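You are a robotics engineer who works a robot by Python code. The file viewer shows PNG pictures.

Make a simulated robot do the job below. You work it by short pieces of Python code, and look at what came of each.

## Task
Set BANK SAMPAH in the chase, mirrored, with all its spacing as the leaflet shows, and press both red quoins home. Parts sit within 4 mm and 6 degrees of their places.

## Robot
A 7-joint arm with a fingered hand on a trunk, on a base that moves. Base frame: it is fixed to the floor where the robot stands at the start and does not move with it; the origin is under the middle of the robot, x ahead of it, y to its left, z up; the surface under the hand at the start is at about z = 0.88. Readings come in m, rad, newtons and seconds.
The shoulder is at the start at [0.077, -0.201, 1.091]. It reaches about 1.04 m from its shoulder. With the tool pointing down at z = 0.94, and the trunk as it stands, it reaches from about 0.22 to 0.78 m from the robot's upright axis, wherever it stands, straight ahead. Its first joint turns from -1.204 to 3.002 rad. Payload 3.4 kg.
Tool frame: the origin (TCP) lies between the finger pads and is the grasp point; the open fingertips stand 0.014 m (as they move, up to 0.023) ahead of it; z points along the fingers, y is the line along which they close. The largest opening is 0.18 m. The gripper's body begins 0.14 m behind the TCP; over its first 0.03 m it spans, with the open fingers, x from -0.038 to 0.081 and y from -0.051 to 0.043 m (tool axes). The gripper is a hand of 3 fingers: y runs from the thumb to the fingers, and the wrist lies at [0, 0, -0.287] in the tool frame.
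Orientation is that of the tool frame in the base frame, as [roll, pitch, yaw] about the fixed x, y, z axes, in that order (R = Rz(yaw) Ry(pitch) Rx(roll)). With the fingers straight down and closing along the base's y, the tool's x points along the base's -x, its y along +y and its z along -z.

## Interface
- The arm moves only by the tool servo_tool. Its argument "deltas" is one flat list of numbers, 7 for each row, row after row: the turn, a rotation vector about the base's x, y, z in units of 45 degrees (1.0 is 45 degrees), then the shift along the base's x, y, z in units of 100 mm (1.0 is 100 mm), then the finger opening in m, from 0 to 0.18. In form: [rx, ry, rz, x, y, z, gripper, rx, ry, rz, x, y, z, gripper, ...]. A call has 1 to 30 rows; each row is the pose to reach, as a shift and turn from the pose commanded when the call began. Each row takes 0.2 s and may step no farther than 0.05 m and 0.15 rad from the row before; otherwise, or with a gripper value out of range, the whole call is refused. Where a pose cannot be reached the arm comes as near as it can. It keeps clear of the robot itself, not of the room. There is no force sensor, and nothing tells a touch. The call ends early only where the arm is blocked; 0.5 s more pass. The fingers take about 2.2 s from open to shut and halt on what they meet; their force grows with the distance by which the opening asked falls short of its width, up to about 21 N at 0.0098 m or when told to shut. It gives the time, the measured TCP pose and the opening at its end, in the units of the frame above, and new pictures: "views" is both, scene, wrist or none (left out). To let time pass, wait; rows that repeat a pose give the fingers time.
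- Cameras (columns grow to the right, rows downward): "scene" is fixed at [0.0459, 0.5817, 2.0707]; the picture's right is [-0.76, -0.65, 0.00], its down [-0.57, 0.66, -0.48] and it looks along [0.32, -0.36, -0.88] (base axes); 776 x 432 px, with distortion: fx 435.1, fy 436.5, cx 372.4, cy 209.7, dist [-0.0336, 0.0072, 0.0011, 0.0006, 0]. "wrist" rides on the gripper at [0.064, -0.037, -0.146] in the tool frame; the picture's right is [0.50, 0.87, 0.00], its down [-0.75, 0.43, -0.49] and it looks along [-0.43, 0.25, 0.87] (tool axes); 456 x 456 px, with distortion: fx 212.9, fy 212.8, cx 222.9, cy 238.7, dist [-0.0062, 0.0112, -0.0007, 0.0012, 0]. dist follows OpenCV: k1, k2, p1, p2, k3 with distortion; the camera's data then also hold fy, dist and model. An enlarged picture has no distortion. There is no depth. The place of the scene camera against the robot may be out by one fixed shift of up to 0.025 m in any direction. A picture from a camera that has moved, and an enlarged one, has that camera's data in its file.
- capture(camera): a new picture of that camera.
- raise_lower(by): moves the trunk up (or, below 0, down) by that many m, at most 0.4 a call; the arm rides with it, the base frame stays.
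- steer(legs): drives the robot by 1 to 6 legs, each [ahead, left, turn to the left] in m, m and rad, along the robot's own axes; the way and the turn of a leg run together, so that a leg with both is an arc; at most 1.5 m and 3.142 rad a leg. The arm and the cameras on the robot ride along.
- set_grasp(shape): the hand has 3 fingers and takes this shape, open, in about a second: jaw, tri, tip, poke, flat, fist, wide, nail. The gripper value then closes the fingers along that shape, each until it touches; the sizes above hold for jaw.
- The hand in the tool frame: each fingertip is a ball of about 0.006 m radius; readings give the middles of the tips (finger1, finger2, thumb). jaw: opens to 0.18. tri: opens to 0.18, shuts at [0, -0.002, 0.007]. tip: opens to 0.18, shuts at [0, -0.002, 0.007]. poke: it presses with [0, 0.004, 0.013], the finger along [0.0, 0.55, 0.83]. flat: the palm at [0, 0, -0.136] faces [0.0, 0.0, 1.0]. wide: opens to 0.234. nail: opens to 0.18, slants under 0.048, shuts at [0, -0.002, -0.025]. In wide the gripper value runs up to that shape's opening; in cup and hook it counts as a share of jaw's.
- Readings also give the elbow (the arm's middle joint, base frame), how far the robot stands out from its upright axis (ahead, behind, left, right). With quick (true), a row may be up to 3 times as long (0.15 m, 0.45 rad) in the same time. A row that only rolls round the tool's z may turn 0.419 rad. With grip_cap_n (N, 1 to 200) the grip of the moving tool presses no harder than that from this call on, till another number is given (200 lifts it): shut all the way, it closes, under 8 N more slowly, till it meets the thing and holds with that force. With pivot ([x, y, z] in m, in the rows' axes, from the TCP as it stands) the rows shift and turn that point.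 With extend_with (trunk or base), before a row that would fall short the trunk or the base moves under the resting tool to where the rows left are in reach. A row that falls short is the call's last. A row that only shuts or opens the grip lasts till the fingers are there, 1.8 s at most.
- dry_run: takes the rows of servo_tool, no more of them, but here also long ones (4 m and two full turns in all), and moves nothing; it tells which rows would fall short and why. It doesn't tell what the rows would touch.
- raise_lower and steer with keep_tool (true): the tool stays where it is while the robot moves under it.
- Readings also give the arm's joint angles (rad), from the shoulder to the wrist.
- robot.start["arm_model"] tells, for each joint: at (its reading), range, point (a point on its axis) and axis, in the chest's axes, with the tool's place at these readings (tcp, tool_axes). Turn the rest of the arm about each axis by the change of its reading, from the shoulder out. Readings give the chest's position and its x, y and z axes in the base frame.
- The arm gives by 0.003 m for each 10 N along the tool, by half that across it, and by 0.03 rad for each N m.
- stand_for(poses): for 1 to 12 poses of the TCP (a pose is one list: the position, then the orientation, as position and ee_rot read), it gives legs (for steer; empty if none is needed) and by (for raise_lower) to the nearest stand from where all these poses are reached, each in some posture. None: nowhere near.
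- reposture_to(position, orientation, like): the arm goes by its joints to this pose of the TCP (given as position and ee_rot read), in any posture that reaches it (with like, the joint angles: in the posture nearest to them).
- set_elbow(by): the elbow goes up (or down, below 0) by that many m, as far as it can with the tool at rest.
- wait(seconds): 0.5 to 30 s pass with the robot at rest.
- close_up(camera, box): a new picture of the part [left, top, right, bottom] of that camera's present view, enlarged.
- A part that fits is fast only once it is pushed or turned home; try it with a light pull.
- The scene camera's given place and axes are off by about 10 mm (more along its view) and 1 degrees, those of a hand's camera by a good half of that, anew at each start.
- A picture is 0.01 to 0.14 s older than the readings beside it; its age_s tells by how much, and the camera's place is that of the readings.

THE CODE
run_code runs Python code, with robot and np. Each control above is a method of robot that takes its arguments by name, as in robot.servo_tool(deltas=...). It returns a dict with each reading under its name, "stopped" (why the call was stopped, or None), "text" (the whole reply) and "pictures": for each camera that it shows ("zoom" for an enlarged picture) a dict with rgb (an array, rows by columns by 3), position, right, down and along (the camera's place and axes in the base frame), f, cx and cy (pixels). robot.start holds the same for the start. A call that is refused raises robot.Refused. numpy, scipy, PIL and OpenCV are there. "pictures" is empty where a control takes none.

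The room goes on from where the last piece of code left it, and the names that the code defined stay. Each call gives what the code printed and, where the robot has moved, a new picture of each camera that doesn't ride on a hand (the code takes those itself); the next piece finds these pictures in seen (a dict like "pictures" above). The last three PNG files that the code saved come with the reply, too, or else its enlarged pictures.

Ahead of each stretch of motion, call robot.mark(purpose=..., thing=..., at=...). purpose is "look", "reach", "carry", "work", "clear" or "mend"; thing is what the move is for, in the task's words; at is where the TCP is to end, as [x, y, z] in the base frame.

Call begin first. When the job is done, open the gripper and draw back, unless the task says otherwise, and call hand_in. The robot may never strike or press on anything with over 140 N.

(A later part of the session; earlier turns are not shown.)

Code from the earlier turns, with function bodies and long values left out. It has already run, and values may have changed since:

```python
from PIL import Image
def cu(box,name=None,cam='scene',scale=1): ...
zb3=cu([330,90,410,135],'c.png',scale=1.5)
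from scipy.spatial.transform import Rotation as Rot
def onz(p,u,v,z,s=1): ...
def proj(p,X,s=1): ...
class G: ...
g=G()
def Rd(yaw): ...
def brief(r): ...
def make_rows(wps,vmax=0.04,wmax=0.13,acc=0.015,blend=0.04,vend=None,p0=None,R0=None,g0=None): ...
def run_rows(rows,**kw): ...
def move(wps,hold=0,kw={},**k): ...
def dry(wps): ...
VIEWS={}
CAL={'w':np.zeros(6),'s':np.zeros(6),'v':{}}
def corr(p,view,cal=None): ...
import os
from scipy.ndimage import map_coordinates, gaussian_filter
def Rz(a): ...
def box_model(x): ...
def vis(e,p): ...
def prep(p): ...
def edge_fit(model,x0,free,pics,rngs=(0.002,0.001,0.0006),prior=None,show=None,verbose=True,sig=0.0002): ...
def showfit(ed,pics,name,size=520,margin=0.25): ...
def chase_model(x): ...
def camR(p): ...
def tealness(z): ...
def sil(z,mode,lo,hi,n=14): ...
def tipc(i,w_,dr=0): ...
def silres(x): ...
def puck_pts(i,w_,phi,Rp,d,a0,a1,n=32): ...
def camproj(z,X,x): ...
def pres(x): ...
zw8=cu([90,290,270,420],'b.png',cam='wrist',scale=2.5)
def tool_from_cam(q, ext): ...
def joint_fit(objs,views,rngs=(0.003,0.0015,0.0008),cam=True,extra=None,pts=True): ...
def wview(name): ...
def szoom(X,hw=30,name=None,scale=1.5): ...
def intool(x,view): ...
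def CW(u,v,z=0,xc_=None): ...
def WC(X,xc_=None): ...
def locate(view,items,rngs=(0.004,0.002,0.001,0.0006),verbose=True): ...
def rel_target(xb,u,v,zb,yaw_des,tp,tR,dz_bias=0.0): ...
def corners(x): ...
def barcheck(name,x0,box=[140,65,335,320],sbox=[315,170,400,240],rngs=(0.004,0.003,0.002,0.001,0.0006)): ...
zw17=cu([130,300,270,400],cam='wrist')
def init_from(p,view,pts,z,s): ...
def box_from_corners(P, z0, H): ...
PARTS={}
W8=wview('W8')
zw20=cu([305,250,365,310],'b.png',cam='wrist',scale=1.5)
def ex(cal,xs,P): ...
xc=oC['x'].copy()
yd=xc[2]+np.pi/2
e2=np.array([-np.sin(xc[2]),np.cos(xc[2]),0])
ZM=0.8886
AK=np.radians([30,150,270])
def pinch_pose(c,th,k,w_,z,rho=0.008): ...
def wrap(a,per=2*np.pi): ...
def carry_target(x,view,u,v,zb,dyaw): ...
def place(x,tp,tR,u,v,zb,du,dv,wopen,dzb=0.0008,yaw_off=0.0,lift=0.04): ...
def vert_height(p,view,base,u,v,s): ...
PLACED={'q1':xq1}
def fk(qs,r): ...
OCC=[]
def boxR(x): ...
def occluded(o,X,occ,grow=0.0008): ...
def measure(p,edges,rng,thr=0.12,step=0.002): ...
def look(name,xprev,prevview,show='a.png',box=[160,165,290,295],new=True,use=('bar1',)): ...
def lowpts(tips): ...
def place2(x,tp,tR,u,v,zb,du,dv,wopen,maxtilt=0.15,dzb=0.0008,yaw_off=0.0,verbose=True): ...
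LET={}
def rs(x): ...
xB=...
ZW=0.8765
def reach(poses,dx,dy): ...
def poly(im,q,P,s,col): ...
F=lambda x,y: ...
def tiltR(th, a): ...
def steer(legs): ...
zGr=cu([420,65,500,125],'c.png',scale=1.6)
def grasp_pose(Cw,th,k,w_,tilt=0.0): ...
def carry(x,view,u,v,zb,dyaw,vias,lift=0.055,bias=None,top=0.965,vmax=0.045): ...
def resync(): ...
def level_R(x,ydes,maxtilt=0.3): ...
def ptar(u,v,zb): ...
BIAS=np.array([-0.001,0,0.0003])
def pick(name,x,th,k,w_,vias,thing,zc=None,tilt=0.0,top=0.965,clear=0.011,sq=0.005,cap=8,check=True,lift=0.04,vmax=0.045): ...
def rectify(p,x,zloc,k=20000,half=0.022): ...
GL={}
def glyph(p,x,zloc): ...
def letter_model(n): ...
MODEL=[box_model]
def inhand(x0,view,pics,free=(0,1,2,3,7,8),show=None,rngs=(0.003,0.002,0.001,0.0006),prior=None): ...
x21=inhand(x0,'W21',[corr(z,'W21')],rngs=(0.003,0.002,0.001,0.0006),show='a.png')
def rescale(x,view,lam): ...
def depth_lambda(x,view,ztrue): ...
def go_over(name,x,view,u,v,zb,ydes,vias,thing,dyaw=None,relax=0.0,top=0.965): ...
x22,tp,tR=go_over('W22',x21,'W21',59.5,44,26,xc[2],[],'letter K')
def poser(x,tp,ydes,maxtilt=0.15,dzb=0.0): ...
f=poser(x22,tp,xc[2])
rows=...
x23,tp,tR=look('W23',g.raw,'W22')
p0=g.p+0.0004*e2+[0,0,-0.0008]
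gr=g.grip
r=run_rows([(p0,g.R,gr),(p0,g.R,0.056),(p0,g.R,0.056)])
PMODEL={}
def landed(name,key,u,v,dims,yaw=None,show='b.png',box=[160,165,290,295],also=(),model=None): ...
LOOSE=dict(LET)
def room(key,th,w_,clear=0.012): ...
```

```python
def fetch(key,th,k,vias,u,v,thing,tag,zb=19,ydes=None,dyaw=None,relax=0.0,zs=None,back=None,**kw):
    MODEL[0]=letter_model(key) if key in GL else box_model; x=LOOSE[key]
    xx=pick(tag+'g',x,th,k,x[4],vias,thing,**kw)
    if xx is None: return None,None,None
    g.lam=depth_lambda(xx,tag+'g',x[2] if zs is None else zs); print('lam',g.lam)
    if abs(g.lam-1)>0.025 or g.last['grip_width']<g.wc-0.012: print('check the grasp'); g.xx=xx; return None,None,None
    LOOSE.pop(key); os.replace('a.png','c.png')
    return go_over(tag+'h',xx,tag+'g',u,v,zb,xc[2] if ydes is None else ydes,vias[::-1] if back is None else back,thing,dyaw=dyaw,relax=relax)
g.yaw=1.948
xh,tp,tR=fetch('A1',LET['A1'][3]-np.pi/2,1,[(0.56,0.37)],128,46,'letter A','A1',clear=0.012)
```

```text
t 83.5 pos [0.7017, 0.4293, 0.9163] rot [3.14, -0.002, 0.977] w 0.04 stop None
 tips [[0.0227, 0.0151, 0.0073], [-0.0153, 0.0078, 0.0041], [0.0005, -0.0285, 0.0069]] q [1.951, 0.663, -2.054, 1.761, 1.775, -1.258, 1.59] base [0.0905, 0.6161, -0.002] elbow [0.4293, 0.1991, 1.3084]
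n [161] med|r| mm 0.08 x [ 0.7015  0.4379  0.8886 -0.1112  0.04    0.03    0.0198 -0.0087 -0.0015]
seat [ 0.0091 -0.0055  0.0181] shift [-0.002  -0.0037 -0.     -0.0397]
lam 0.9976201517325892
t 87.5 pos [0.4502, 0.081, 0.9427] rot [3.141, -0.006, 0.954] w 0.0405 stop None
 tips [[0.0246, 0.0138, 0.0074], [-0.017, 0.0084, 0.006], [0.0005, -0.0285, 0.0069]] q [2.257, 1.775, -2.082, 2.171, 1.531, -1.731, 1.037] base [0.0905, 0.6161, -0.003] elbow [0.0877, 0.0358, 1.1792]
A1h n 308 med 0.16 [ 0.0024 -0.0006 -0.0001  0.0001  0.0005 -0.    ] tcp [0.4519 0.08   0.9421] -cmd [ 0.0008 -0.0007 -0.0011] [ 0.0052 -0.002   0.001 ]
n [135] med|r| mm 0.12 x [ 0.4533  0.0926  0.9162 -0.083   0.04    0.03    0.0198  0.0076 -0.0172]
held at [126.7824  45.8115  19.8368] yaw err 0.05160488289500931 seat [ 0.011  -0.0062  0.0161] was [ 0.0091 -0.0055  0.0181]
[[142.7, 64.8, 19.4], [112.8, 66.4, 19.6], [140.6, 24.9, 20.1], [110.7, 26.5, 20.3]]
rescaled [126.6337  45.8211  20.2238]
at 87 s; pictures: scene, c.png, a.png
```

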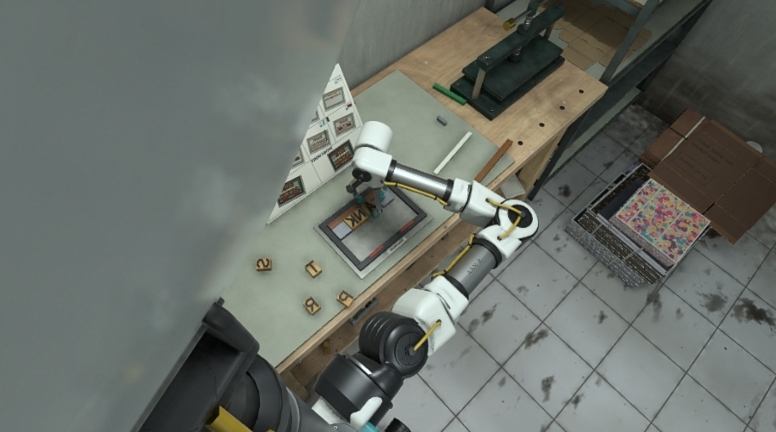

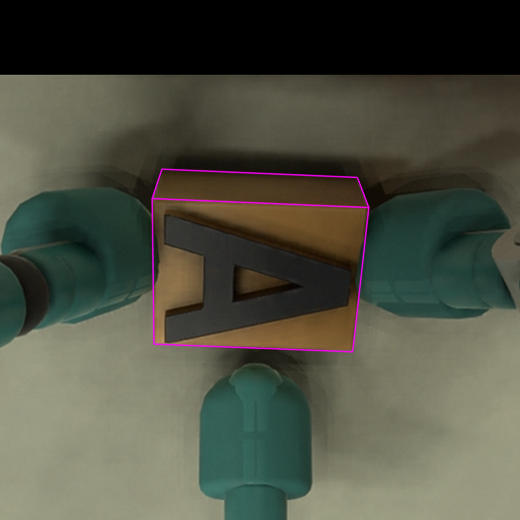

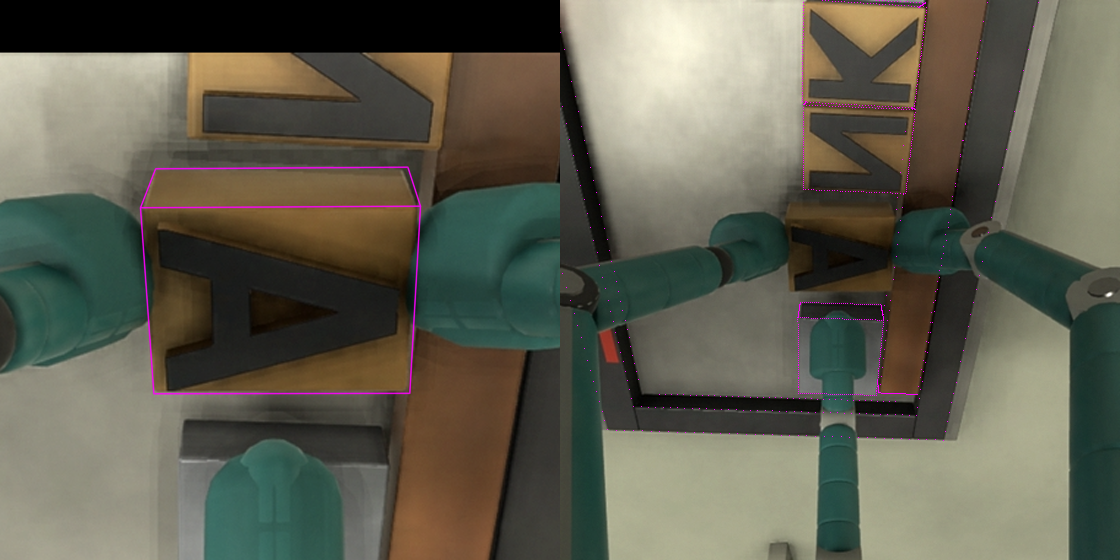

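```python
def place3(x,tp,tR,ydes,ua,va,u,v,support,wopen,maxtilt=0.1,low=0.0207):
    f=poser(x,tp,ydes,maxtilt); z0=WC(x[:3])[2]
    zt=xc[4]+support/1000+low+(g.p[2]-tp[2])*0.5
    zb=z0+(zt-f(u,v,z0)[0][2])*1000; print('release height',round(zb,1))
    rows=[f(ua,va,z0*0.75+zb*0.25),f(ua,va,z0*0.3+zb*0.7),f(ua*0.8+u*0.2,va*0.8+v*0.2,zb+0.5),f(ua*0.3+u*0.7,va*0.2+v*0.8,zb),f(u,v,zb),f(u,v,zb)]
    if wopen: rows+=[f(u,v,zb,wopen),f(u,v,zb,wopen)]
    return rows
r=run_rows(place3(xh,tp,tR,xc[2],125,43.5,119.9,41.5,15,0.056)); brief(r)
landed('A1p','A1',120.7,41.7,[0.04,0.03,0.0198],yaw=xc[2],also=['N','K','q2'],model=letter_model('A1'));
```

```text
release height 9.5
t 90.0 pos [0.4566, 0.0866, 0.933] rot [-3.135, 0.011, 0.901] w 0.0561 stop None
 tips [[0.0304, 0.0177, 0.0071], [-0.0288, 0.0173, 0.0072], [-0.0002, -0.0338, 0.0072]] q [2.231, 1.744, -2.101, 2.168, 1.524, -1.7, 1.112] base [0.0905, 0.6161, -0.002] elbow [0.0958, 0.0353, 1.189]
A1 at [120.88  41.29] yaw err -0.013
N at [90.71 41.01] yaw err -0.010
K at [60.49 41.49] yaw err 0.004
q2 at [190.92  43.17] yaw err 0.004
at 90 s; pictures: scene, b.png
```

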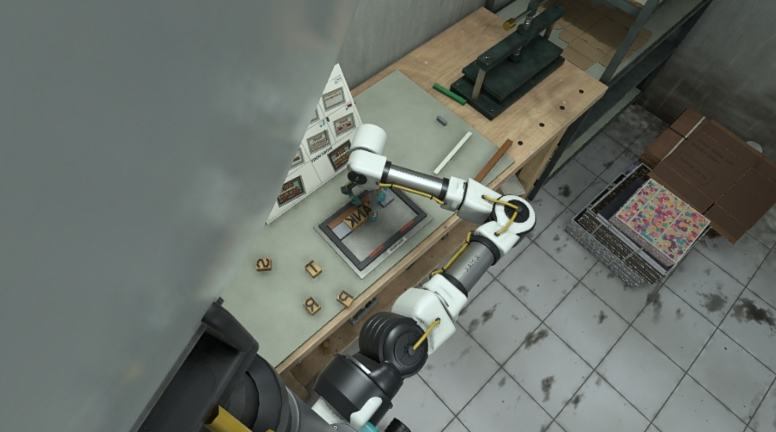

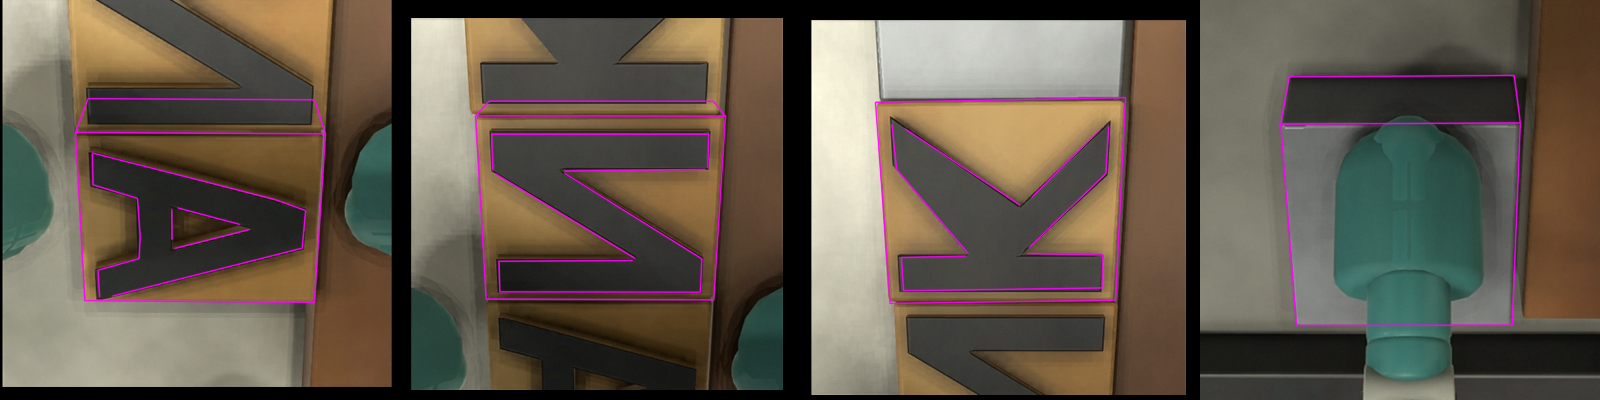

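```python
def approach(pg,Rg,y1,wo,vias,thing,top=0.965,hover=0.035,lift=0.04,vmax=0.045,go=True):
    pts=[np.r_[g.p[:2],max(g.p[2]+lift*0.8,top-0.005)]]+[np.r_[v_,top] for v_ in vias]+[np.r_[pg[:2],max(pg[2]+hover+0.015,top-0.005)]]
    L=np.r_[0,np.cumsum([np.linalg.norm(b-a) for a,b in zip(pts,pts[1:])])]; f=L/L[-1]
    y0=np.arctan2(g.R[1,0],g.R[0,0]); y0=g.yaw+wrap(y0-g.yaw)
    T0=Rot.from_matrix(g.R@Rd(y0).T).as_rotvec(); T1=Rot.from_matrix(Rg@Rd(y1).T).as_rotvec()
    Rf=lambda s:Rot.from_rotvec(T0*(1-s)+T1*s).as_matrix()@Rd(y0+(y1-y0)*s)
    wps=[(pts[0],None,None,0.025)]+[(p_,Rf(fi),wo) for p_,fi in zip(pts[1:],f[1:])]+[(pg+[0,0,hover],Rg,wo,0.015)]
    t=dry(wps+[(pg,Rg,wo)])
    if 'every row' not in t or not go: print(t); return False
    robot.mark(purpose='reach',thing=thing,at=list(map(float,pg)))
    r=move(wps,hold=1,vmax=vmax,wmax=0.14); g.yaw=y1; brief(r); return not g.fail
nB=boxR(xB)[:,2]; cB=xB[:3]+[0,0,0.0099]; CwB=cB+0.0046*nB; CwB[2]=0.899; thB=xB[3]-np.pi/2
pg,Rg,wc=grasp_pose(CwB,thB,1,0.04); print(pg); wo=2*((0.04+0.024)/np.sqrt(3)-0.006)
ok=approach(pg+BIAS,Rg,thB+AK[1],wo,[(0.57,0.38)],'letter B')
if ok:
    V=wview('Bv'); z=cu([170,160,280,270],cam='wrist'); MODEL[0]=letter_model('B')
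    xB2=inhand(xB,'Bv',[corr(z,'Bv')],rngs=(0.005,0.003,0.002,0.001,0.0006),prior=[.01,.01,.001,.1,0,0,0,.05,.05]); showfit(MODEL[0](xB2),[corr(z,'Bv')],'a.png',size=640,margin=0.7)
    tp,tR=tool_from_cam(corr(V,'Bv'),CAL['w']); print(xB2-xB,tp-g.p)
```

```text
[0.849  0.5698 0.91  ]
t 95.3 pos [0.8487, 0.569, 0.9467] rot [-3.141, -0.002, 0.451] w 0.0619 stop None
 tips [[0.0313, 0.0191, 0.0067], [-0.031, 0.0179, 0.0072], [0.0, -0.0361, 0.0071]] q [1.742, 0.056, -1.845, 0.773, 1.843, -1.47, 1.801] base [0.0905, 0.6161, -0.002] elbow [0.5036, 0.4246, 1.2621]
n [169] med|r| mm 0.24 x [ 0.8564  0.5811  0.8806 -0.5881  0.04    0.03    0.0198 -0.0806 -0.0421]
[ 0.0006  0.0014 -0.0014  0.0073  0.      0.      0.      0.3696 -0.0353] [-0.0011 -0.0023  0.0015]
at 95 s; pictures: scene, a.png
```

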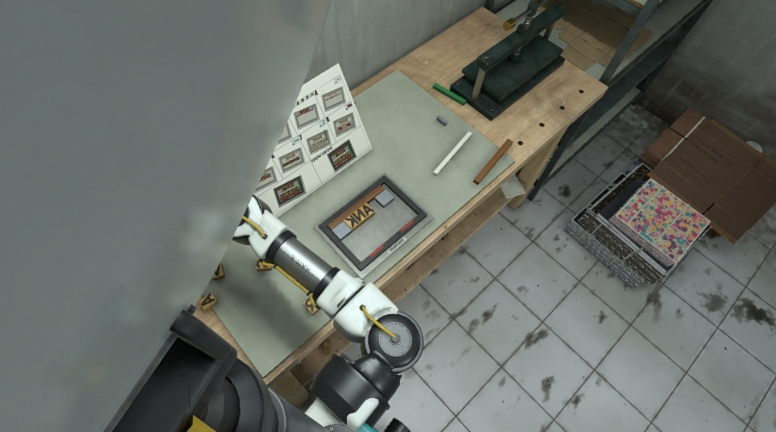

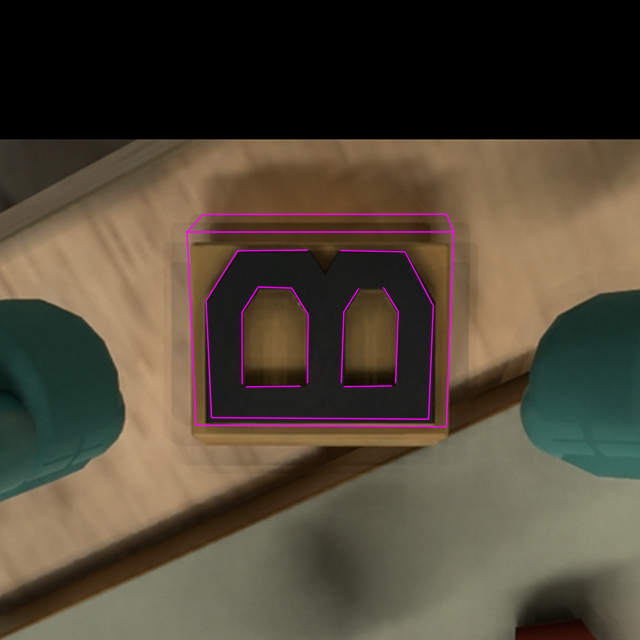

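```python
xB2=inhand(xB,'Bv',[corr(z,'Bv')],free=(0,1,3),rngs=(0.004,0.003,0.002,0.001,0.0006)); 
xB2=inhand(xB2,'Bv',[corr(z,'Bv')],rngs=(0.001,0.0006),prior=[.01,.01,.001,.1,0,0,0,.02,.02]); showfit(MODEL[0](xB2),[corr(z,'Bv')],'a.png',size=560,margin=0.4); print(xB2-xB)
```

```text
n [152] med|r| mm 0.19 x [ 0.8548  0.5794  0.882  -0.5956  0.04    0.03    0.0198 -0.4502 -0.0069]
n [154] med|r| mm 0.10 x [ 0.8553  0.5803  0.8849 -0.5972  0.04    0.03    0.0198 -0.4598 -0.0034]
[-0.0004  0.0006  0.0029 -0.0017  0.      0.      0.     -0.0096  0.0035]
at 95 s; pictures: a.png
```

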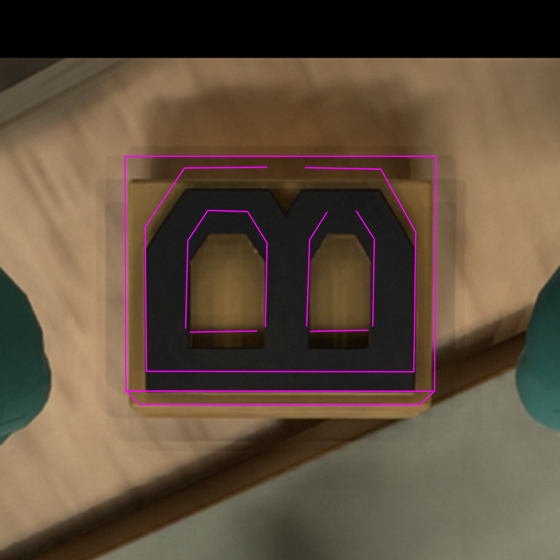

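```python
def coarse(model,x0,p,rng=0.006,dyaws=(-0.08,-0.04,0,0.04,0.08)):
    f=prep(p); 
    if '_g' not in p:
        fs=gaussian_filter(f,(1.0,1.0,0)); p['_g']=(np.gradient(fs,axis=1),np.gradient(fs,axis=0))
    gx,gy=p['_g']; best=(-1,None); Hh,Ww=f.shape[:2]
    for dyw in dyaws:
        x=np.array(x0,float); x[3]+=dyw; P=[];Nn=[]
        for e in model(x):
            if not vis(e,p): continue
            n=max(int(np.linalg.norm(e[1]-e[0])/0.0015),2); uv=proj(p,e[0]+((np.arange(n)+.5)/n)[:,None]*(e[1]-e[0])); d=uv[-1]-uv[0]
            if np.linalg.norm(d)<2: continue
            d/=np.linalg.norm(d); P.append(uv); Nn.append(np.tile([-d[1],d[0]],(n,1)))
        P=np.vstack(P);Nn=np.vstack(Nn); c=np.array([x[0],x[1],x[2]+x[6]]); u0=proj(p,c)[0]
        for dx in np.arange(-rng,rng+1e-6,0.0004):
            sh=proj(p,c+np.c_[np.full(int(round(2*rng/0.0004))+1,dx),np.linspace(-rng,rng,int(round(2*rng/0.0004))+1),np.zeros(int(round(2*rng/0.0004))+1)])-u0
            Q=np.round(P[None]+sh[:,None]).astype(int); Q[...,0]=Q[...,0].clip(0,Ww-1); Q[...,1]=Q[...,1].clip(0,Hh-1)
            s=np.minimum(np.linalg.norm(gx[Q[...,1],Q[...,0]]*Nn[None,:,:1]+gy[Q[...,1],Q[...,0]]*Nn[None,:,1:],axis=2),0.35).mean(1); j=np.argmax(s)
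            if s[j]>best[0]: y=x.copy(); y[0]+=dx; y[1]+=-rng+j*0.0004; best=(s[j],y)
    return best[1]
def inhand(x0,view,pics,free=(0,1,2,3,7,8),show=None,rngs=None,prior=None,pre=True):
    x0=np.r_[x0,0,0][:9] if len(x0)<9 else np.array(x0)
    if pre: x0=coarse(MODEL[0],x0,pics[0])
    pr=np.array([.01,.01,.002,.1,0,0,0,.05,.05] if prior is None else prior)[list(free)]
    return edge_fit(MODEL[0],x0,free,pics,rngs=(0.0015,0.001,0.0006),prior=pr,show=show)
xB2=inhand(xB,'Bv',[corr(z,'Bv')],prior=[.01,.01,.001,.1,0,0,0,.02,.02]); showfit(MODEL[0](xB2),[corr(z,'Bv')],'a.png',size=460,margin=0.3); print(xB2-xB)
```

```text
n [198] med|r| mm 0.20 x [ 0.8535  0.5775  0.8819 -0.5979  0.04    0.03    0.0198 -0.448  -0.007 ]
[-0.0023 -0.0022 -0.0001 -0.0025  0.      0.      0.      0.0022 -0.0001]
at 95 s; pictures: a.png
```

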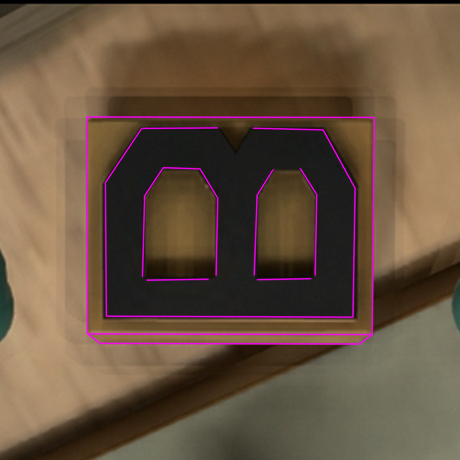

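```python
pg2=pg+np.r_[(xB2-xB)[:2],0]+(g.p-tp)*[1,1,0]; pg2[2]=0.9093
rows=make_rows([(pg2+[0,0,0.02],Rg,wo),(pg2,Rg,wo,0.012)]); rows+=[rows[-1],(pg2,Rg,wc-0.005),(pg2,Rg,wc-0.005)]
r=run_rows(rows,grip_cap_n=8); g.wc=wc; brief(r)
V=wview('Bg'); z=cu([160,165,290,295],cam='wrist'); xBg=inhand(xB2,'Bg',[corr(z,'Bg')],prior=[.01,.01,.002,.1,0,0,0,.03,.03]); print(intool(xBg,'Bg')[0])
showfit(MODEL[0](xBg),[corr(z,'Bg')],'c.png',size=460,margin=0.6)
```

```text
t 98.3 pos [0.8502, 0.5696, 0.9108] rot [-3.141, -0.004, 0.451] w 0.0398 stop None
 tips [[0.0229, 0.015, 0.0075], [-0.0132, 0.0071, 0.0047], [0.0001, -0.0279, 0.0071]] q [1.688, 0.051, -1.845, 0.761, 1.81, -1.431, 1.798] base [0.0905, 0.6161, -0.002] elbow [0.5081, 0.4251, 1.242]
n [139] med|r| mm 0.18 x [ 0.8538  0.5765  0.8833 -0.624   0.04    0.03    0.0198 -0.4938 -0.0064]
[ 0.0078 -0.0042  0.0179]
at 98 s; pictures: scene, c.png
```

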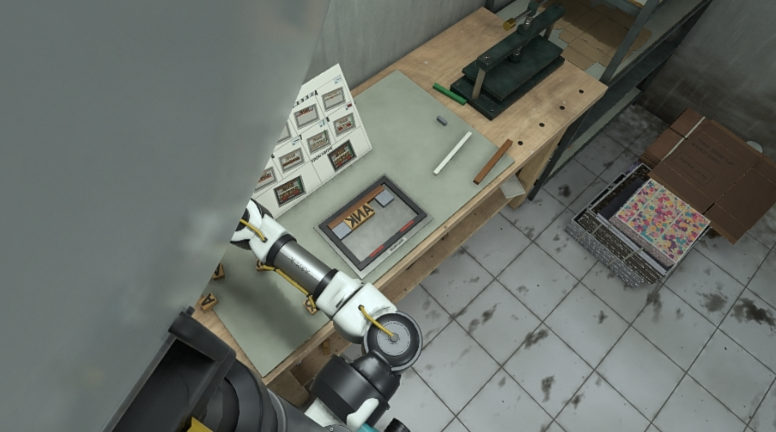

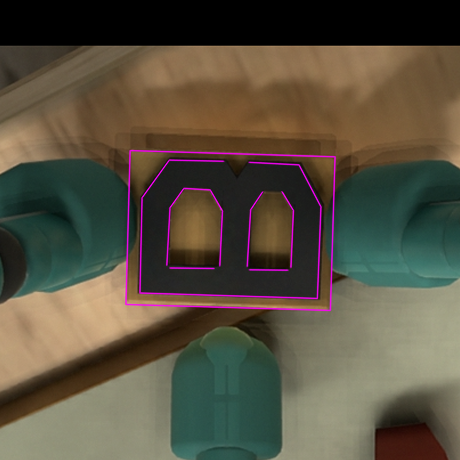

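```python
g.lam=1.0; LOOSE.pop('B')
xh,tp,tR=go_over('Bh',xBg,'Bg',143,107,14,xc[2],[(0.57,0.38)],'letter B',relax=-0.03,top=0.968); print(xh[7:9])
```

```text
t 104.3 pos [0.3885, 0.0766, 0.9387] rot [-3.141, -0.003, 0.908] w 0.0417 stop None
 tips [[0.0238, 0.0139, 0.0067], [-0.0186, 0.0111, 0.0054], [-0.0002, -0.0276, 0.0069]] q [2.103, 1.939, -1.929, 2.292, 1.504, -1.756, 1.033] base [0.0905, 0.6161, -0.002] elbow [0.0245, 0.0484, 1.1656]
Bh n 293 med 0.14 [ 0.0023 -0.0014  0.0006  0.0003 -0.0024 -0.0022] tcp [0.3903 0.0753 0.939 ] -cmd [ 0.0023 -0.0006  0.0007] [ 0.0036 -0.002  -0.0029]
n [145] med|r| mm 0.13 x [ 0.3922  0.0872  0.9077 -0.1327  0.04    0.03    0.0198 -0.3212  0.0007]
held at [140.3844 105.6053  11.3373] yaw err 0.0019777337027511166 seat [ 0.0104 -0.0058  0.0215] was [ 0.0078 -0.0042  0.0179]
[[157.8, 125.6, 16.6], [129.3, 125.6, 7.1], [157.7, 85.6, 16.6], [129.2, 85.6, 7.1]]
rescaled [140.3844 105.6053  11.3373]
[-0.3212  0.0007]
at 104 s; pictures: scene, a.png
```

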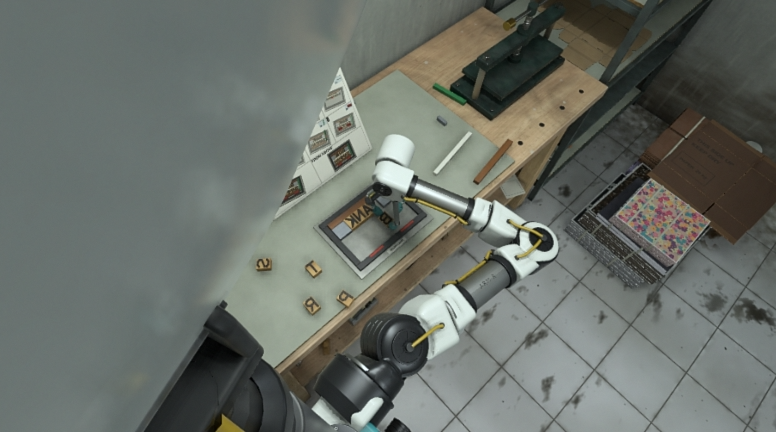

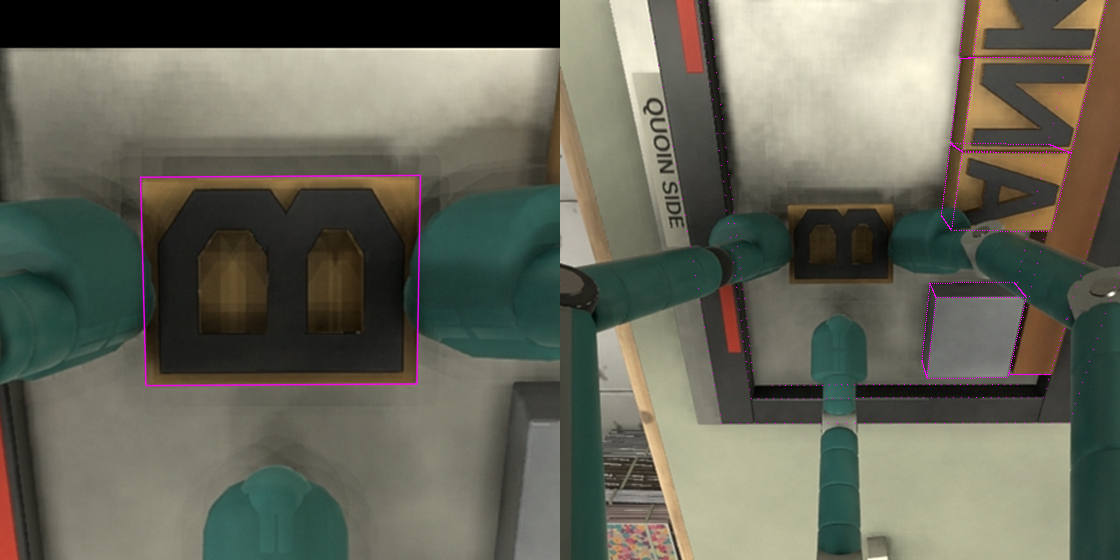

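```python
robot.mark(purpose='mend',thing='letter B',at=list(map(float,CW(158,105.6,27))))
off=g.p-tp; Cw=CW(144.2,105.6,15.8); pg,Rg,wc=grasp_pose(Cw,xc[2]-np.pi/2,1,0.04); pg=pg+off*[1,1,0.5]; gr=g.grip; p0=g.p.copy(); print(pg-p0)
pa=p0+[0,0,-0.007]; pb=pa+[0,0,-0.002]-0.003*e2
rows=[(p0+[0,0,-0.004],g.R,gr),(pa,g.R,gr),(pb,Rg,gr),(pb,Rg,gr),(pb,Rg,0.055),((pb+pg)/2,Rg,0.055),(pg,Rg,0.055),(pg,Rg,0.055),(pg,Rg,wc-0.005),(pg,Rg,wc-0.005)]
r=run_rows(rows); brief(r)
V=wview('Bg2'); za=cu([0,0,456,400],cam='wrist'); OCC[:]=list(PLACED.values()); tp,tR=locate('Bg2',[(za,chase_model(xc))]); OCC[:]=[]
z=cu([160,165,290,295],cam='wrist'); xBg=inhand(np.r_[CW(144.2,105.6,0),xc[2],0.04,0.03,0.0198],'Bg2',[corr(z,'Bg2')],prior=[.01,.01,.002,.1,0,0,0,.03,.03]); print(intool(xBg,'Bg2')[0],WC(xBg[:3]))
showfit(MODEL[0](xBg),[corr(z,'Bg2')],'a.png',size=460,margin=0.6)
```

```text
[-0.0005 -0.0058 -0.0155]
t 108.5 pos [0.3888, 0.0705, 0.9228] rot [3.141, -0.005, 0.915] w 0.0378 stop None
 tips [[0.0248, 0.0151, 0.008], [-0.0154, 0.0084, 0.0062], [0.0006, -0.0267, 0.0077]] q [2.077, 1.946, -1.955, 2.274, 1.473, -1.71, 1.002] base [0.0905, 0.6161, -0.002] elbow [0.0227, 0.0494, 1.1664]
Bg2 n 159 med 0.12 [ 0.0012 -0.0006  0.0003  0.0007  0.0002 -0.001 ] tcp [0.3898 0.0688 0.9227] -cmd [ 0.0024 -0.0013 -0.0001] [ 0.004  -0.0026  0.0034]
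n [182] med|r| mm 0.13 x [ 0.3922  0.0842  0.8947 -0.1719  0.04    0.03    0.0198 -0.011   0.004 ]
[ 0.0135 -0.0075  0.0182] [143.3592 105.2024  -1.6824]
at 108 s; pictures: scene, a.png
```

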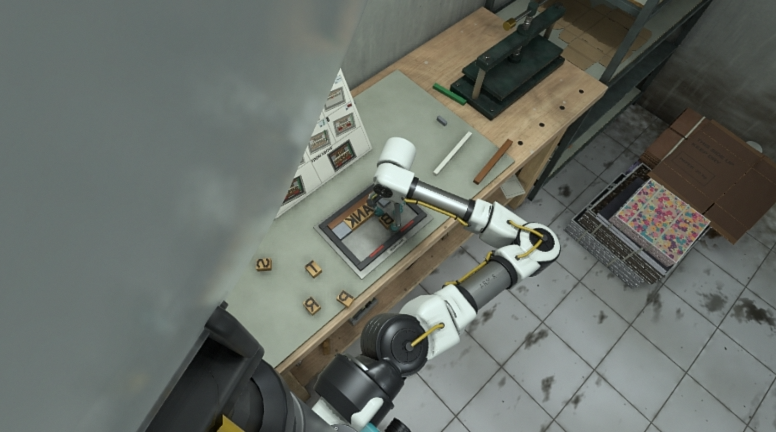

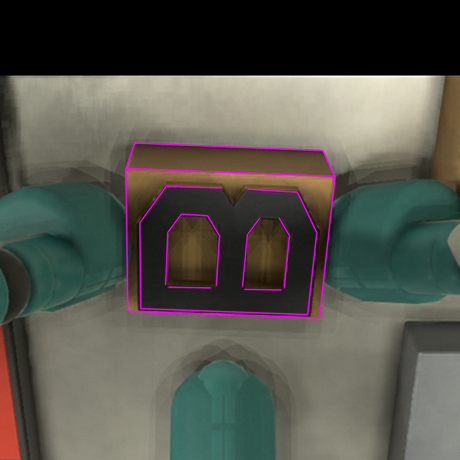

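```python
o=corr(V,'Bg2')['position']; g.lam=(o[2]-(xc[4]+0.0099))/(o[2]-(xBg[2]+0.0099)); print(g.lam)
xr=rescale(xBg,'Bg2',g.lam); f=poser(xr,tp,xc[2]-0.03,0)
robot.mark(purpose='carry',thing='letter B',at=list(map(float,f(152,42,9)[0])))
u0,v0,_=WC(xr[:3])
r=move([(f(u0+3,v0-5,29)[0],f(0,0,0)[1],None,0.015),(f(153.5,44,25)[0],None,None,0.02)],hold=1); brief(r)
xh,tp,tR=look('Bh2',xBg,'Bg2'); g.raw=xh; xh=rescale(xh,'Bh2',g.lam); print(WC(xh[:3]))
```

```text
0.9897813273388709
t 110.5 pos [0.4491, 0.0509, 0.9482] rot [3.141, -0.005, 0.916] w 0.0394 stop None
 tips [[0.0238, 0.0161, 0.0068], [-0.0147, 0.0083, 0.0051], [-0.0007, -0.0272, 0.007]] q [2.098, 1.772, -1.955, 2.1, 1.532, -1.691, 0.991] base [0.0906, 0.6161, -0.002] elbow [0.0799, 0.0352, 1.1985]
Bh2 n 276 med 0.12 [ 0.0029 -0.0001  0.0002  0.0012 -0.     -0.0004] tcp [0.4503 0.0505 0.9474] -cmd [ 0.0035 -0.0007 -0.0004] [ 0.0058 -0.0021 -0.0039]
n [179] med|r| mm 0.14 x [ 0.4526  0.066   0.9201 -0.1806  0.04    0.03    0.0198 -0.0189  0.0257]
held at [153.2754  42.8827  23.7172] yaw err -0.045939669050621745 seat [ 0.0135 -0.0075  0.0175] was [ 0.0135 -0.0075  0.0182]
[[167.5, 63.8, 24.5], [137.6, 62.4, 24.0], [169.4, 23.9, 23.5], [139.4, 22.5, 22.9]]
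[152.666   42.9017  25.3934]
at 110 s; pictures: scene, a.png
```

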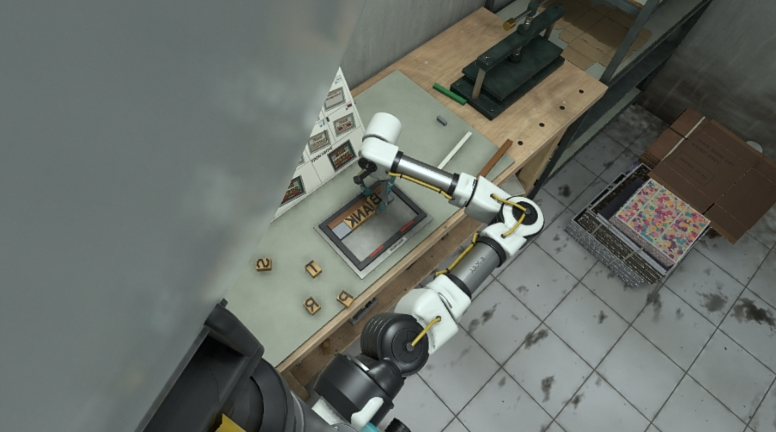

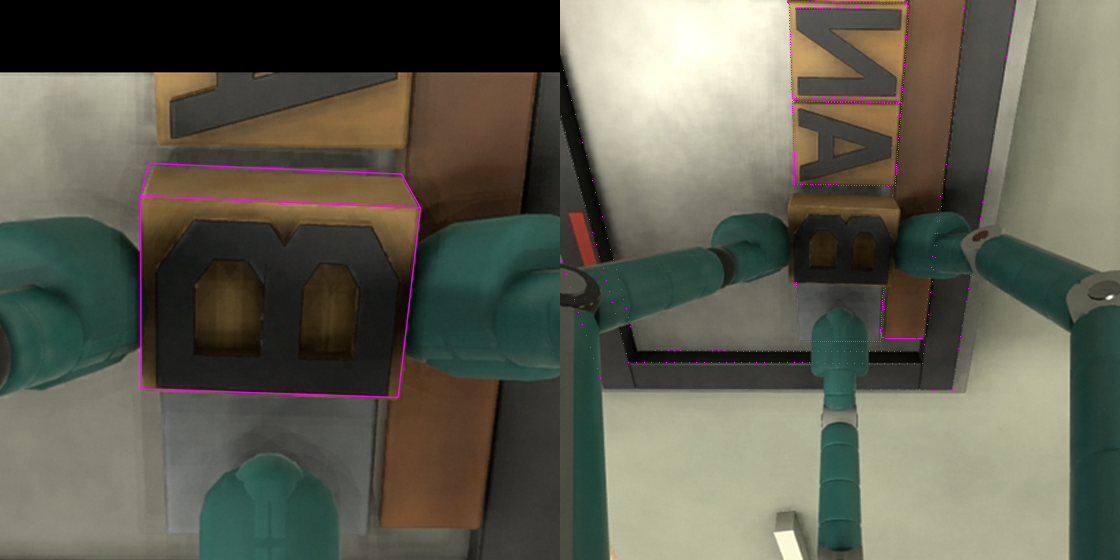

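```python
f=poser(xh,tp,xc[2],0.0); z0=25.4; zb=z0+(xc[4]+0.015+0.0205+(g.p[2]-tp[2])*0.5-f(152,42,z0)[0][2])*1000; print(zb)
rows=[f(153,43,24),f(153,43.2,19.5),f(151.8,43.2,17),f(151.5,43.2,14),f(151.5,43,zb+1),f(150.6,42,zb),f(150.2,41.6,zb),f(150.2,41.6,zb)]
r=run_rows(rows); brief(r)
x_,tp,tR=look('Bh3',g.raw,'Bh2'); x_=rescale(x_,'Bh3',g.lam); print(WC(x_[:3]))
if WC(x_[:3])[2]<12 and abs(x_[7])<0.06:
    r=run_rows([(g.p,g.R,0.056),(g.p,g.R,0.056)])
    landed('Bp','B',151,41.7,[0.04,0.03,0.0198],yaw=xc[2],also=['A1','N'],model=letter_model('B'))
```

```text
9.637876740850945
t 112.7 pos [0.449, 0.0527, 0.9321] rot [-3.142, -0.005, 0.966] w 0.0393 stop None
 tips [[0.0226, 0.0158, 0.0066], [-0.0164, 0.009, 0.0055], [-0.0007, -0.0272, 0.007]] q [2.066, 1.772, -1.974, 2.105, 1.513, -1.648, 0.946] base [0.0905, 0.6161, -0.002] elbow [0.0813, 0.0362, 1.1958]
Bh3 n 269 med 0.12 [ 0.0016 -0.0006  0.0006  0.0005 -0.0004 -0.    ] tcp [0.4508 0.0532 0.9316] -cmd [ 0.0016 -0.0002 -0.0005] [ 0.0046 -0.0033  0.0018]
n [168] med|r| mm 0.17 x [ 0.4529  0.0687  0.9045 -0.1286  0.04    0.03    0.0198 -0.0451 -0.0208]
held at [150.5125  43.0054   8.1615] yaw err 0.006051171889451146 seat [ 0.0138 -0.0071  0.0172] was [ 0.0135 -0.0075  0.0175]
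[[166.1, 62.7, 8.4], [136.1, 62.9, 7.1], [165.8, 22.7, 9.3], [135.9, 22.9, 7.9]]
[149.9037  43.064    9.8338]
B at [151.35  43.13] yaw err -0.012
A1 at [120.4   41.07] yaw err -0.008
N at [90.2  40.82] yaw err 0.002
at 114 s; pictures: scene, a.png, b.png
```

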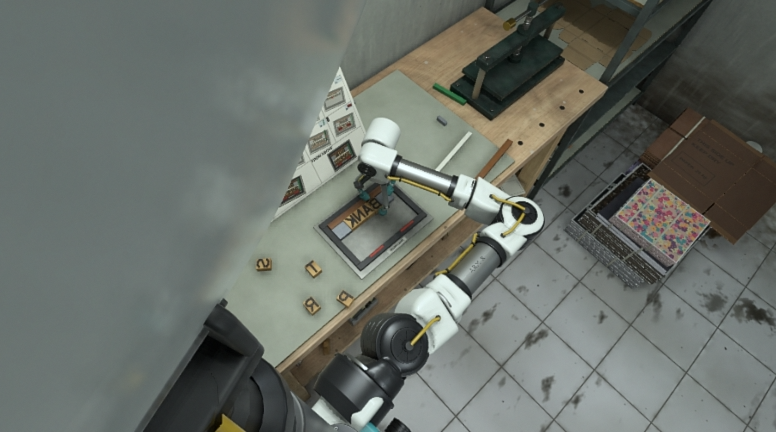

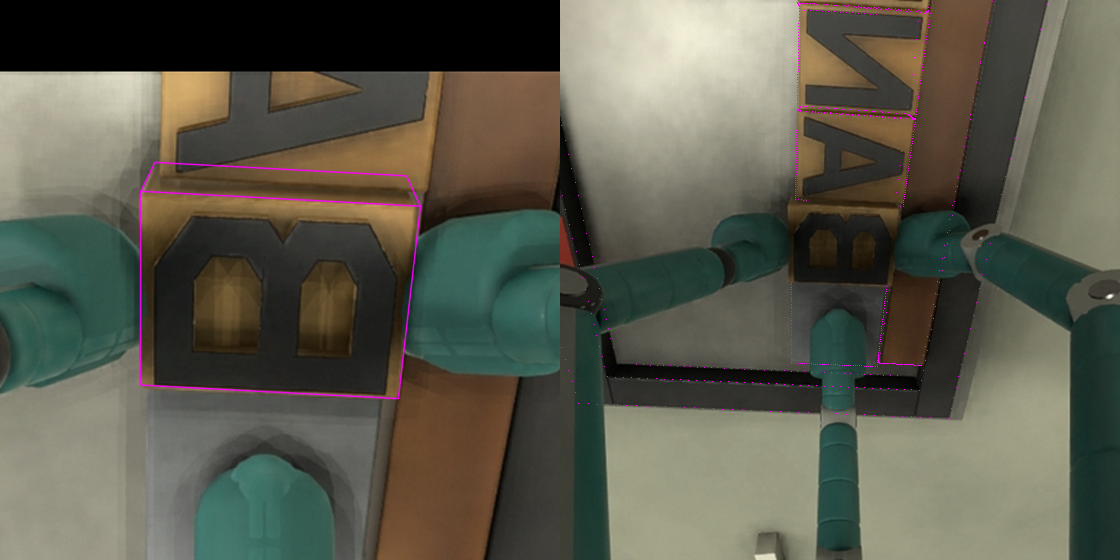

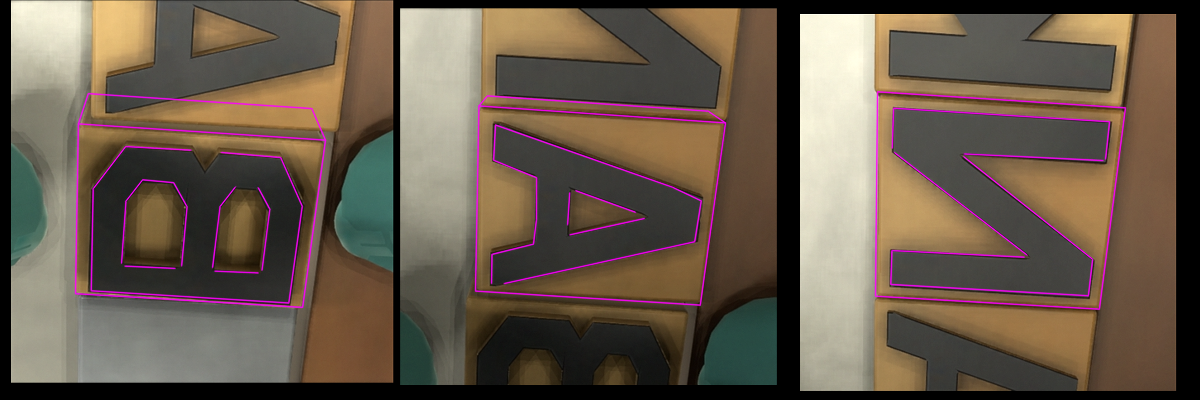

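```python
Q_=corr(zw20,'W8'); a=onz(Q_,235,335,ZM+.015,1.5); b=onz(Q_,497,291,ZM+.015,1.5); c=onz(Q_,237,417,ZM+.015,1.5); d_=(b-a)/np.linalg.norm(b-a); print(a,b,c)
cc=(a+c)/2+0.02*d_
PARTS['t2']=edge_fit(box_model,[cc[0],cc[1],ZM,np.arctan2(d_[1],d_[0]),0.04,0.012,0.015],[0,1,3],[Q_,corr(zb3,'S')],rngs=(0.001,0.0006),show='a.png')
x=box_from_corners(init_from(zGr,'S',[(307,238),(663,444),(693,414),(337,209)],ZW+.015,1.6),ZW,.015); print(x)
PARTS['green']=edge_fit(box_model,x,[0,1,2,3,4,5,6],[corr(zGr,'S'),corr(zw8,'W2'),corr(zw17,'W7')],rngs=(0.002,0.001,0.0006),show='b.png'); print(corners(PARTS['green'])[:4])
G_=corr(zGr,'S'); pb1=onz(G_,503,297,ZW,1.6); pb2=onz(G_,975,648,ZW,1.6); print('press base',pb1,pb2,vert_height(zGr,'S',pb2,995,592,1.6))
cb=onz(G_,788,372,0.905,1.6); print('column',cb,'platen',vert_height(zGr,'S',[0.556,-0.515,0],640,85,1.6))
print('mat edge',onz(G_,0,135,ZM,1.6),onz(G_,722,695,ZM,1.6))
V8=corr(W8,'W8'); print('leaflet side',onz(V8,715,143,ZM,2),onz(V8,765,428,ZM,2))
zH2=cu([425,120,525,195],'c.png',scale=1.3)
for k_ in ('reg','bar2','t1'):
    x=PARTS[k_].copy(); x=edge_fit(box_model,x,[0,1,3],[corr(zH2 if k_!='t1' else zGr,'S')],rngs=(0.002,0.001,0.0006)); PARTS[k_]=x
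```

```text
[ 0.7744 -0.2061  0.9036] [ 0.7856 -0.1816  0.9036] [ 0.7853 -0.2107  0.9036]
n [65, 56] med|r| mm 0.31 x [ 0.7878 -0.1904  0.8886  1.1664  0.04    0.012   0.015 ]
[ 0.5541 -0.4694  0.8765 -3.1316  0.1346  0.0163  0.015 ]
n [134, 99, 120] med|r| mm 0.06 x [ 0.5542 -0.4698  0.8768 -3.1261  0.1351  0.0161  0.015 ]
[[ 0.6216 -0.4607  0.8768]
 [ 0.6219 -0.4768  0.8768]
 [ 0.4866 -0.4628  0.8768]
 [ 0.4868 -0.4789  0.8768]]
press base [ 0.5665 -0.4938  0.8765] [ 0.3741 -0.4687  0.8765] [ 0.3742 -0.4687  0.9015]
column [ 0.4692 -0.499   0.905 ] platen [ 0.5489 -0.5183  0.9575]
mat edge [ 0.7243 -0.4355  0.8886] [ 0.4181 -0.3935  0.8886]
leaflet side [ 0.6032 -0.0958  0.8886] [ 0.7413 -0.1186  0.8886]
n [114] med|r| mm 0.16 x [ 0.3885 -0.2526  0.8885 -1.5393  0.21    0.014   0.015 ]
n [122] med|r| mm 0.07 x [ 0.2704 -0.3123  0.8885 -1.5554  0.21    0.02    0.015 ]
n [81] med|r| mm 0.06 x [ 0.4969 -0.3414  0.8885  2.9889  0.04    0.012   0.015 ]
at 114 s; pictures: a.png, b.png, c.png
```

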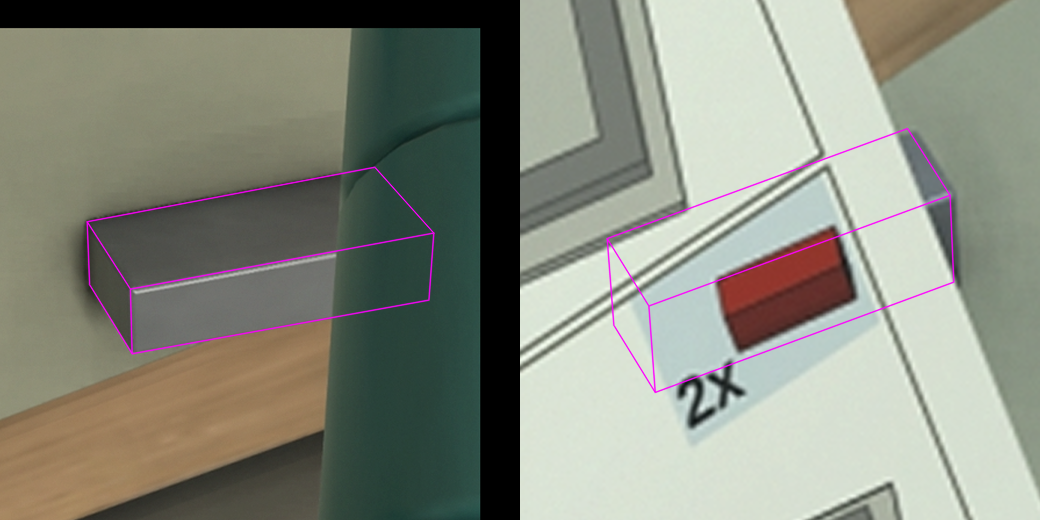

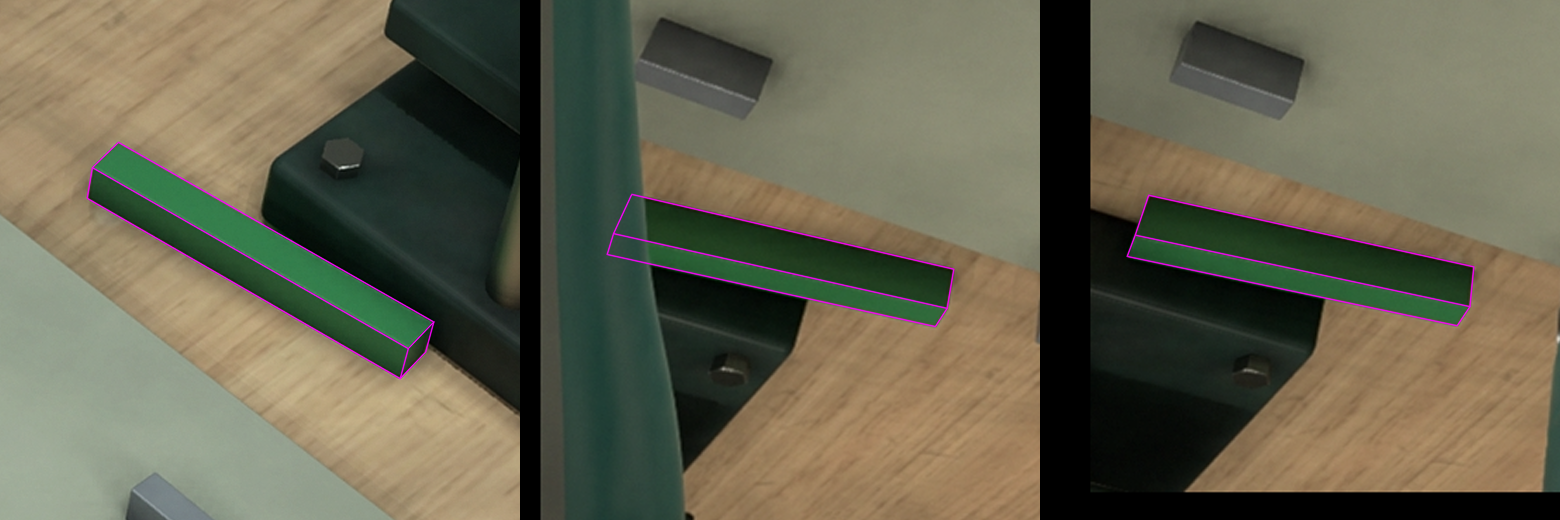

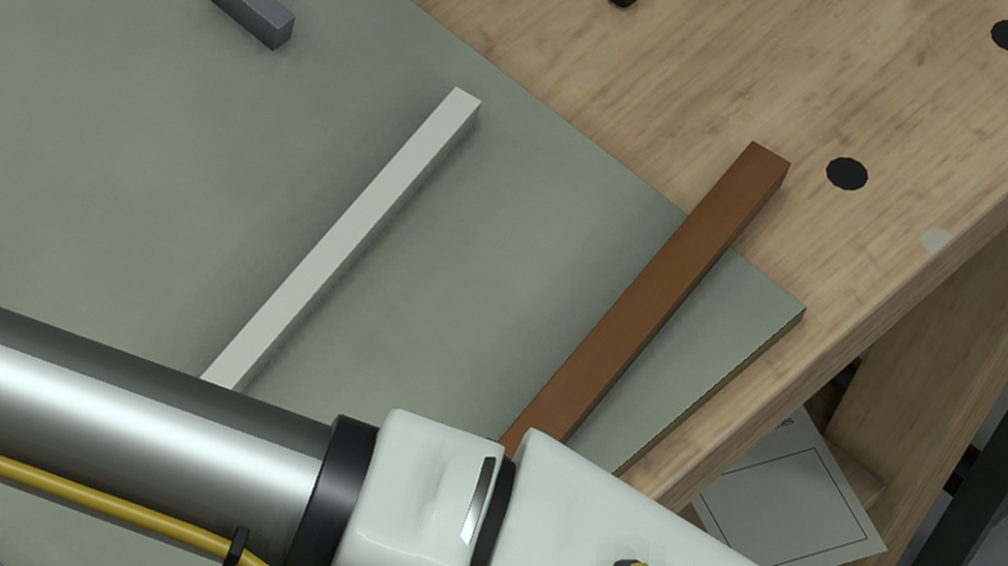

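```python
xr=PARTS['reg']; yr=xr[3]+np.pi
robot.mark(purpose='clear',thing='letter B',at=[0.423,0.048,0.965])
r=move([(g.p+[0,0,0.03],None,None,0.02),([0.423,0.048,0.968],Rd(yr),0.042)]); g.yaw=yr
robot.mark(purpose='reach',thing='pale reglet',at=[0.393,-0.253,0.91])
r=steer([[-0.03,-0.30,0]])
V=wview('Rv'); z=cu([130,60,330,330],cam='wrist'); MODEL[0]=box_model
xr2=edge_fit(box_model,coarse(box_model,xr,corr(z,'Rv'),dyaws=(-0.02,-0.01,0,0.01,0.02)),[0,1,3],[corr(z,'Rv')],rngs=(0.003,0.0015,0.0006),show='a.png'); tp,tR=tool_from_cam(corr(V,'Rv'),CAL['w']); print(xr2[:4]-xr[:4],tp-g.p)
zch=cu([318,172,408,242],'b.png',scale=1.5); OCC[:]=list(PLACED.values())
x_=edge_fit(chase_model,xc,[0,1,2],[corr(zch,'S')],rngs=(0.0015,0.0006),verbose=False); print('chase',x_[:3]-xc[:3])
def survey(p,keys=None):
    for k_ in (keys or PLACED):
        OCC[:]=[b for kk,b in PLACED.items() if kk!=k_]
        x=edge_fit(PMODEL.get(k_,box_model),PLACED[k_],[0,1,3],[p],rngs=(0.0015,0.0008,0.0005),verbose=False); print(k_,np.round(WC(x[:3])[:2],1),'%.3f'%wrap(x[3]-yd,np.pi/2),end=' | '); PLACED[k_]=x
    OCC[:]=[]; print()
survey(corr(zch,'S'))
```

```text
t 119.1 pos [0.3953, -0.2544, 0.9693] rot [3.139, -0.01, 1.61] w 0.0418 stop None
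 tips [[0.0245, 0.0137, 0.0074], [-0.0226, 0.0128, 0.0079], [-0.0008, -0.0271, 0.0074]] q [2.135, 1.834, -1.901, 2.14, 1.555, -1.782, 0.288] base [0.0596, 0.312, -0.005] elbow [0.0355, -0.2664, 1.1873]
cmd [ 0.3904 -0.2571  0.968 ]
n [98] med|r| mm 0.06 x [ 0.3869 -0.2542  0.8885 -1.5395  0.21    0.014   0.015 ]
[-0.0016 -0.0016  0.     -0.0002] [0.0044 0.0013 0.0007]
chase [ 0.      0.0001 -0.0002]
q1 [22.9 41.5] 0.001 | bar1 [106.4  11.1] -0.006 | q2 [190.   43.7] 0.001 | N [90.1 41.1] 0.002 | K [60.2 41.8] -0.002 | A1 [119.4  41.5] 0.011 | B [151.4  43.6] -0.019 |
at 119 s; pictures: scene, a.png, b.png
```

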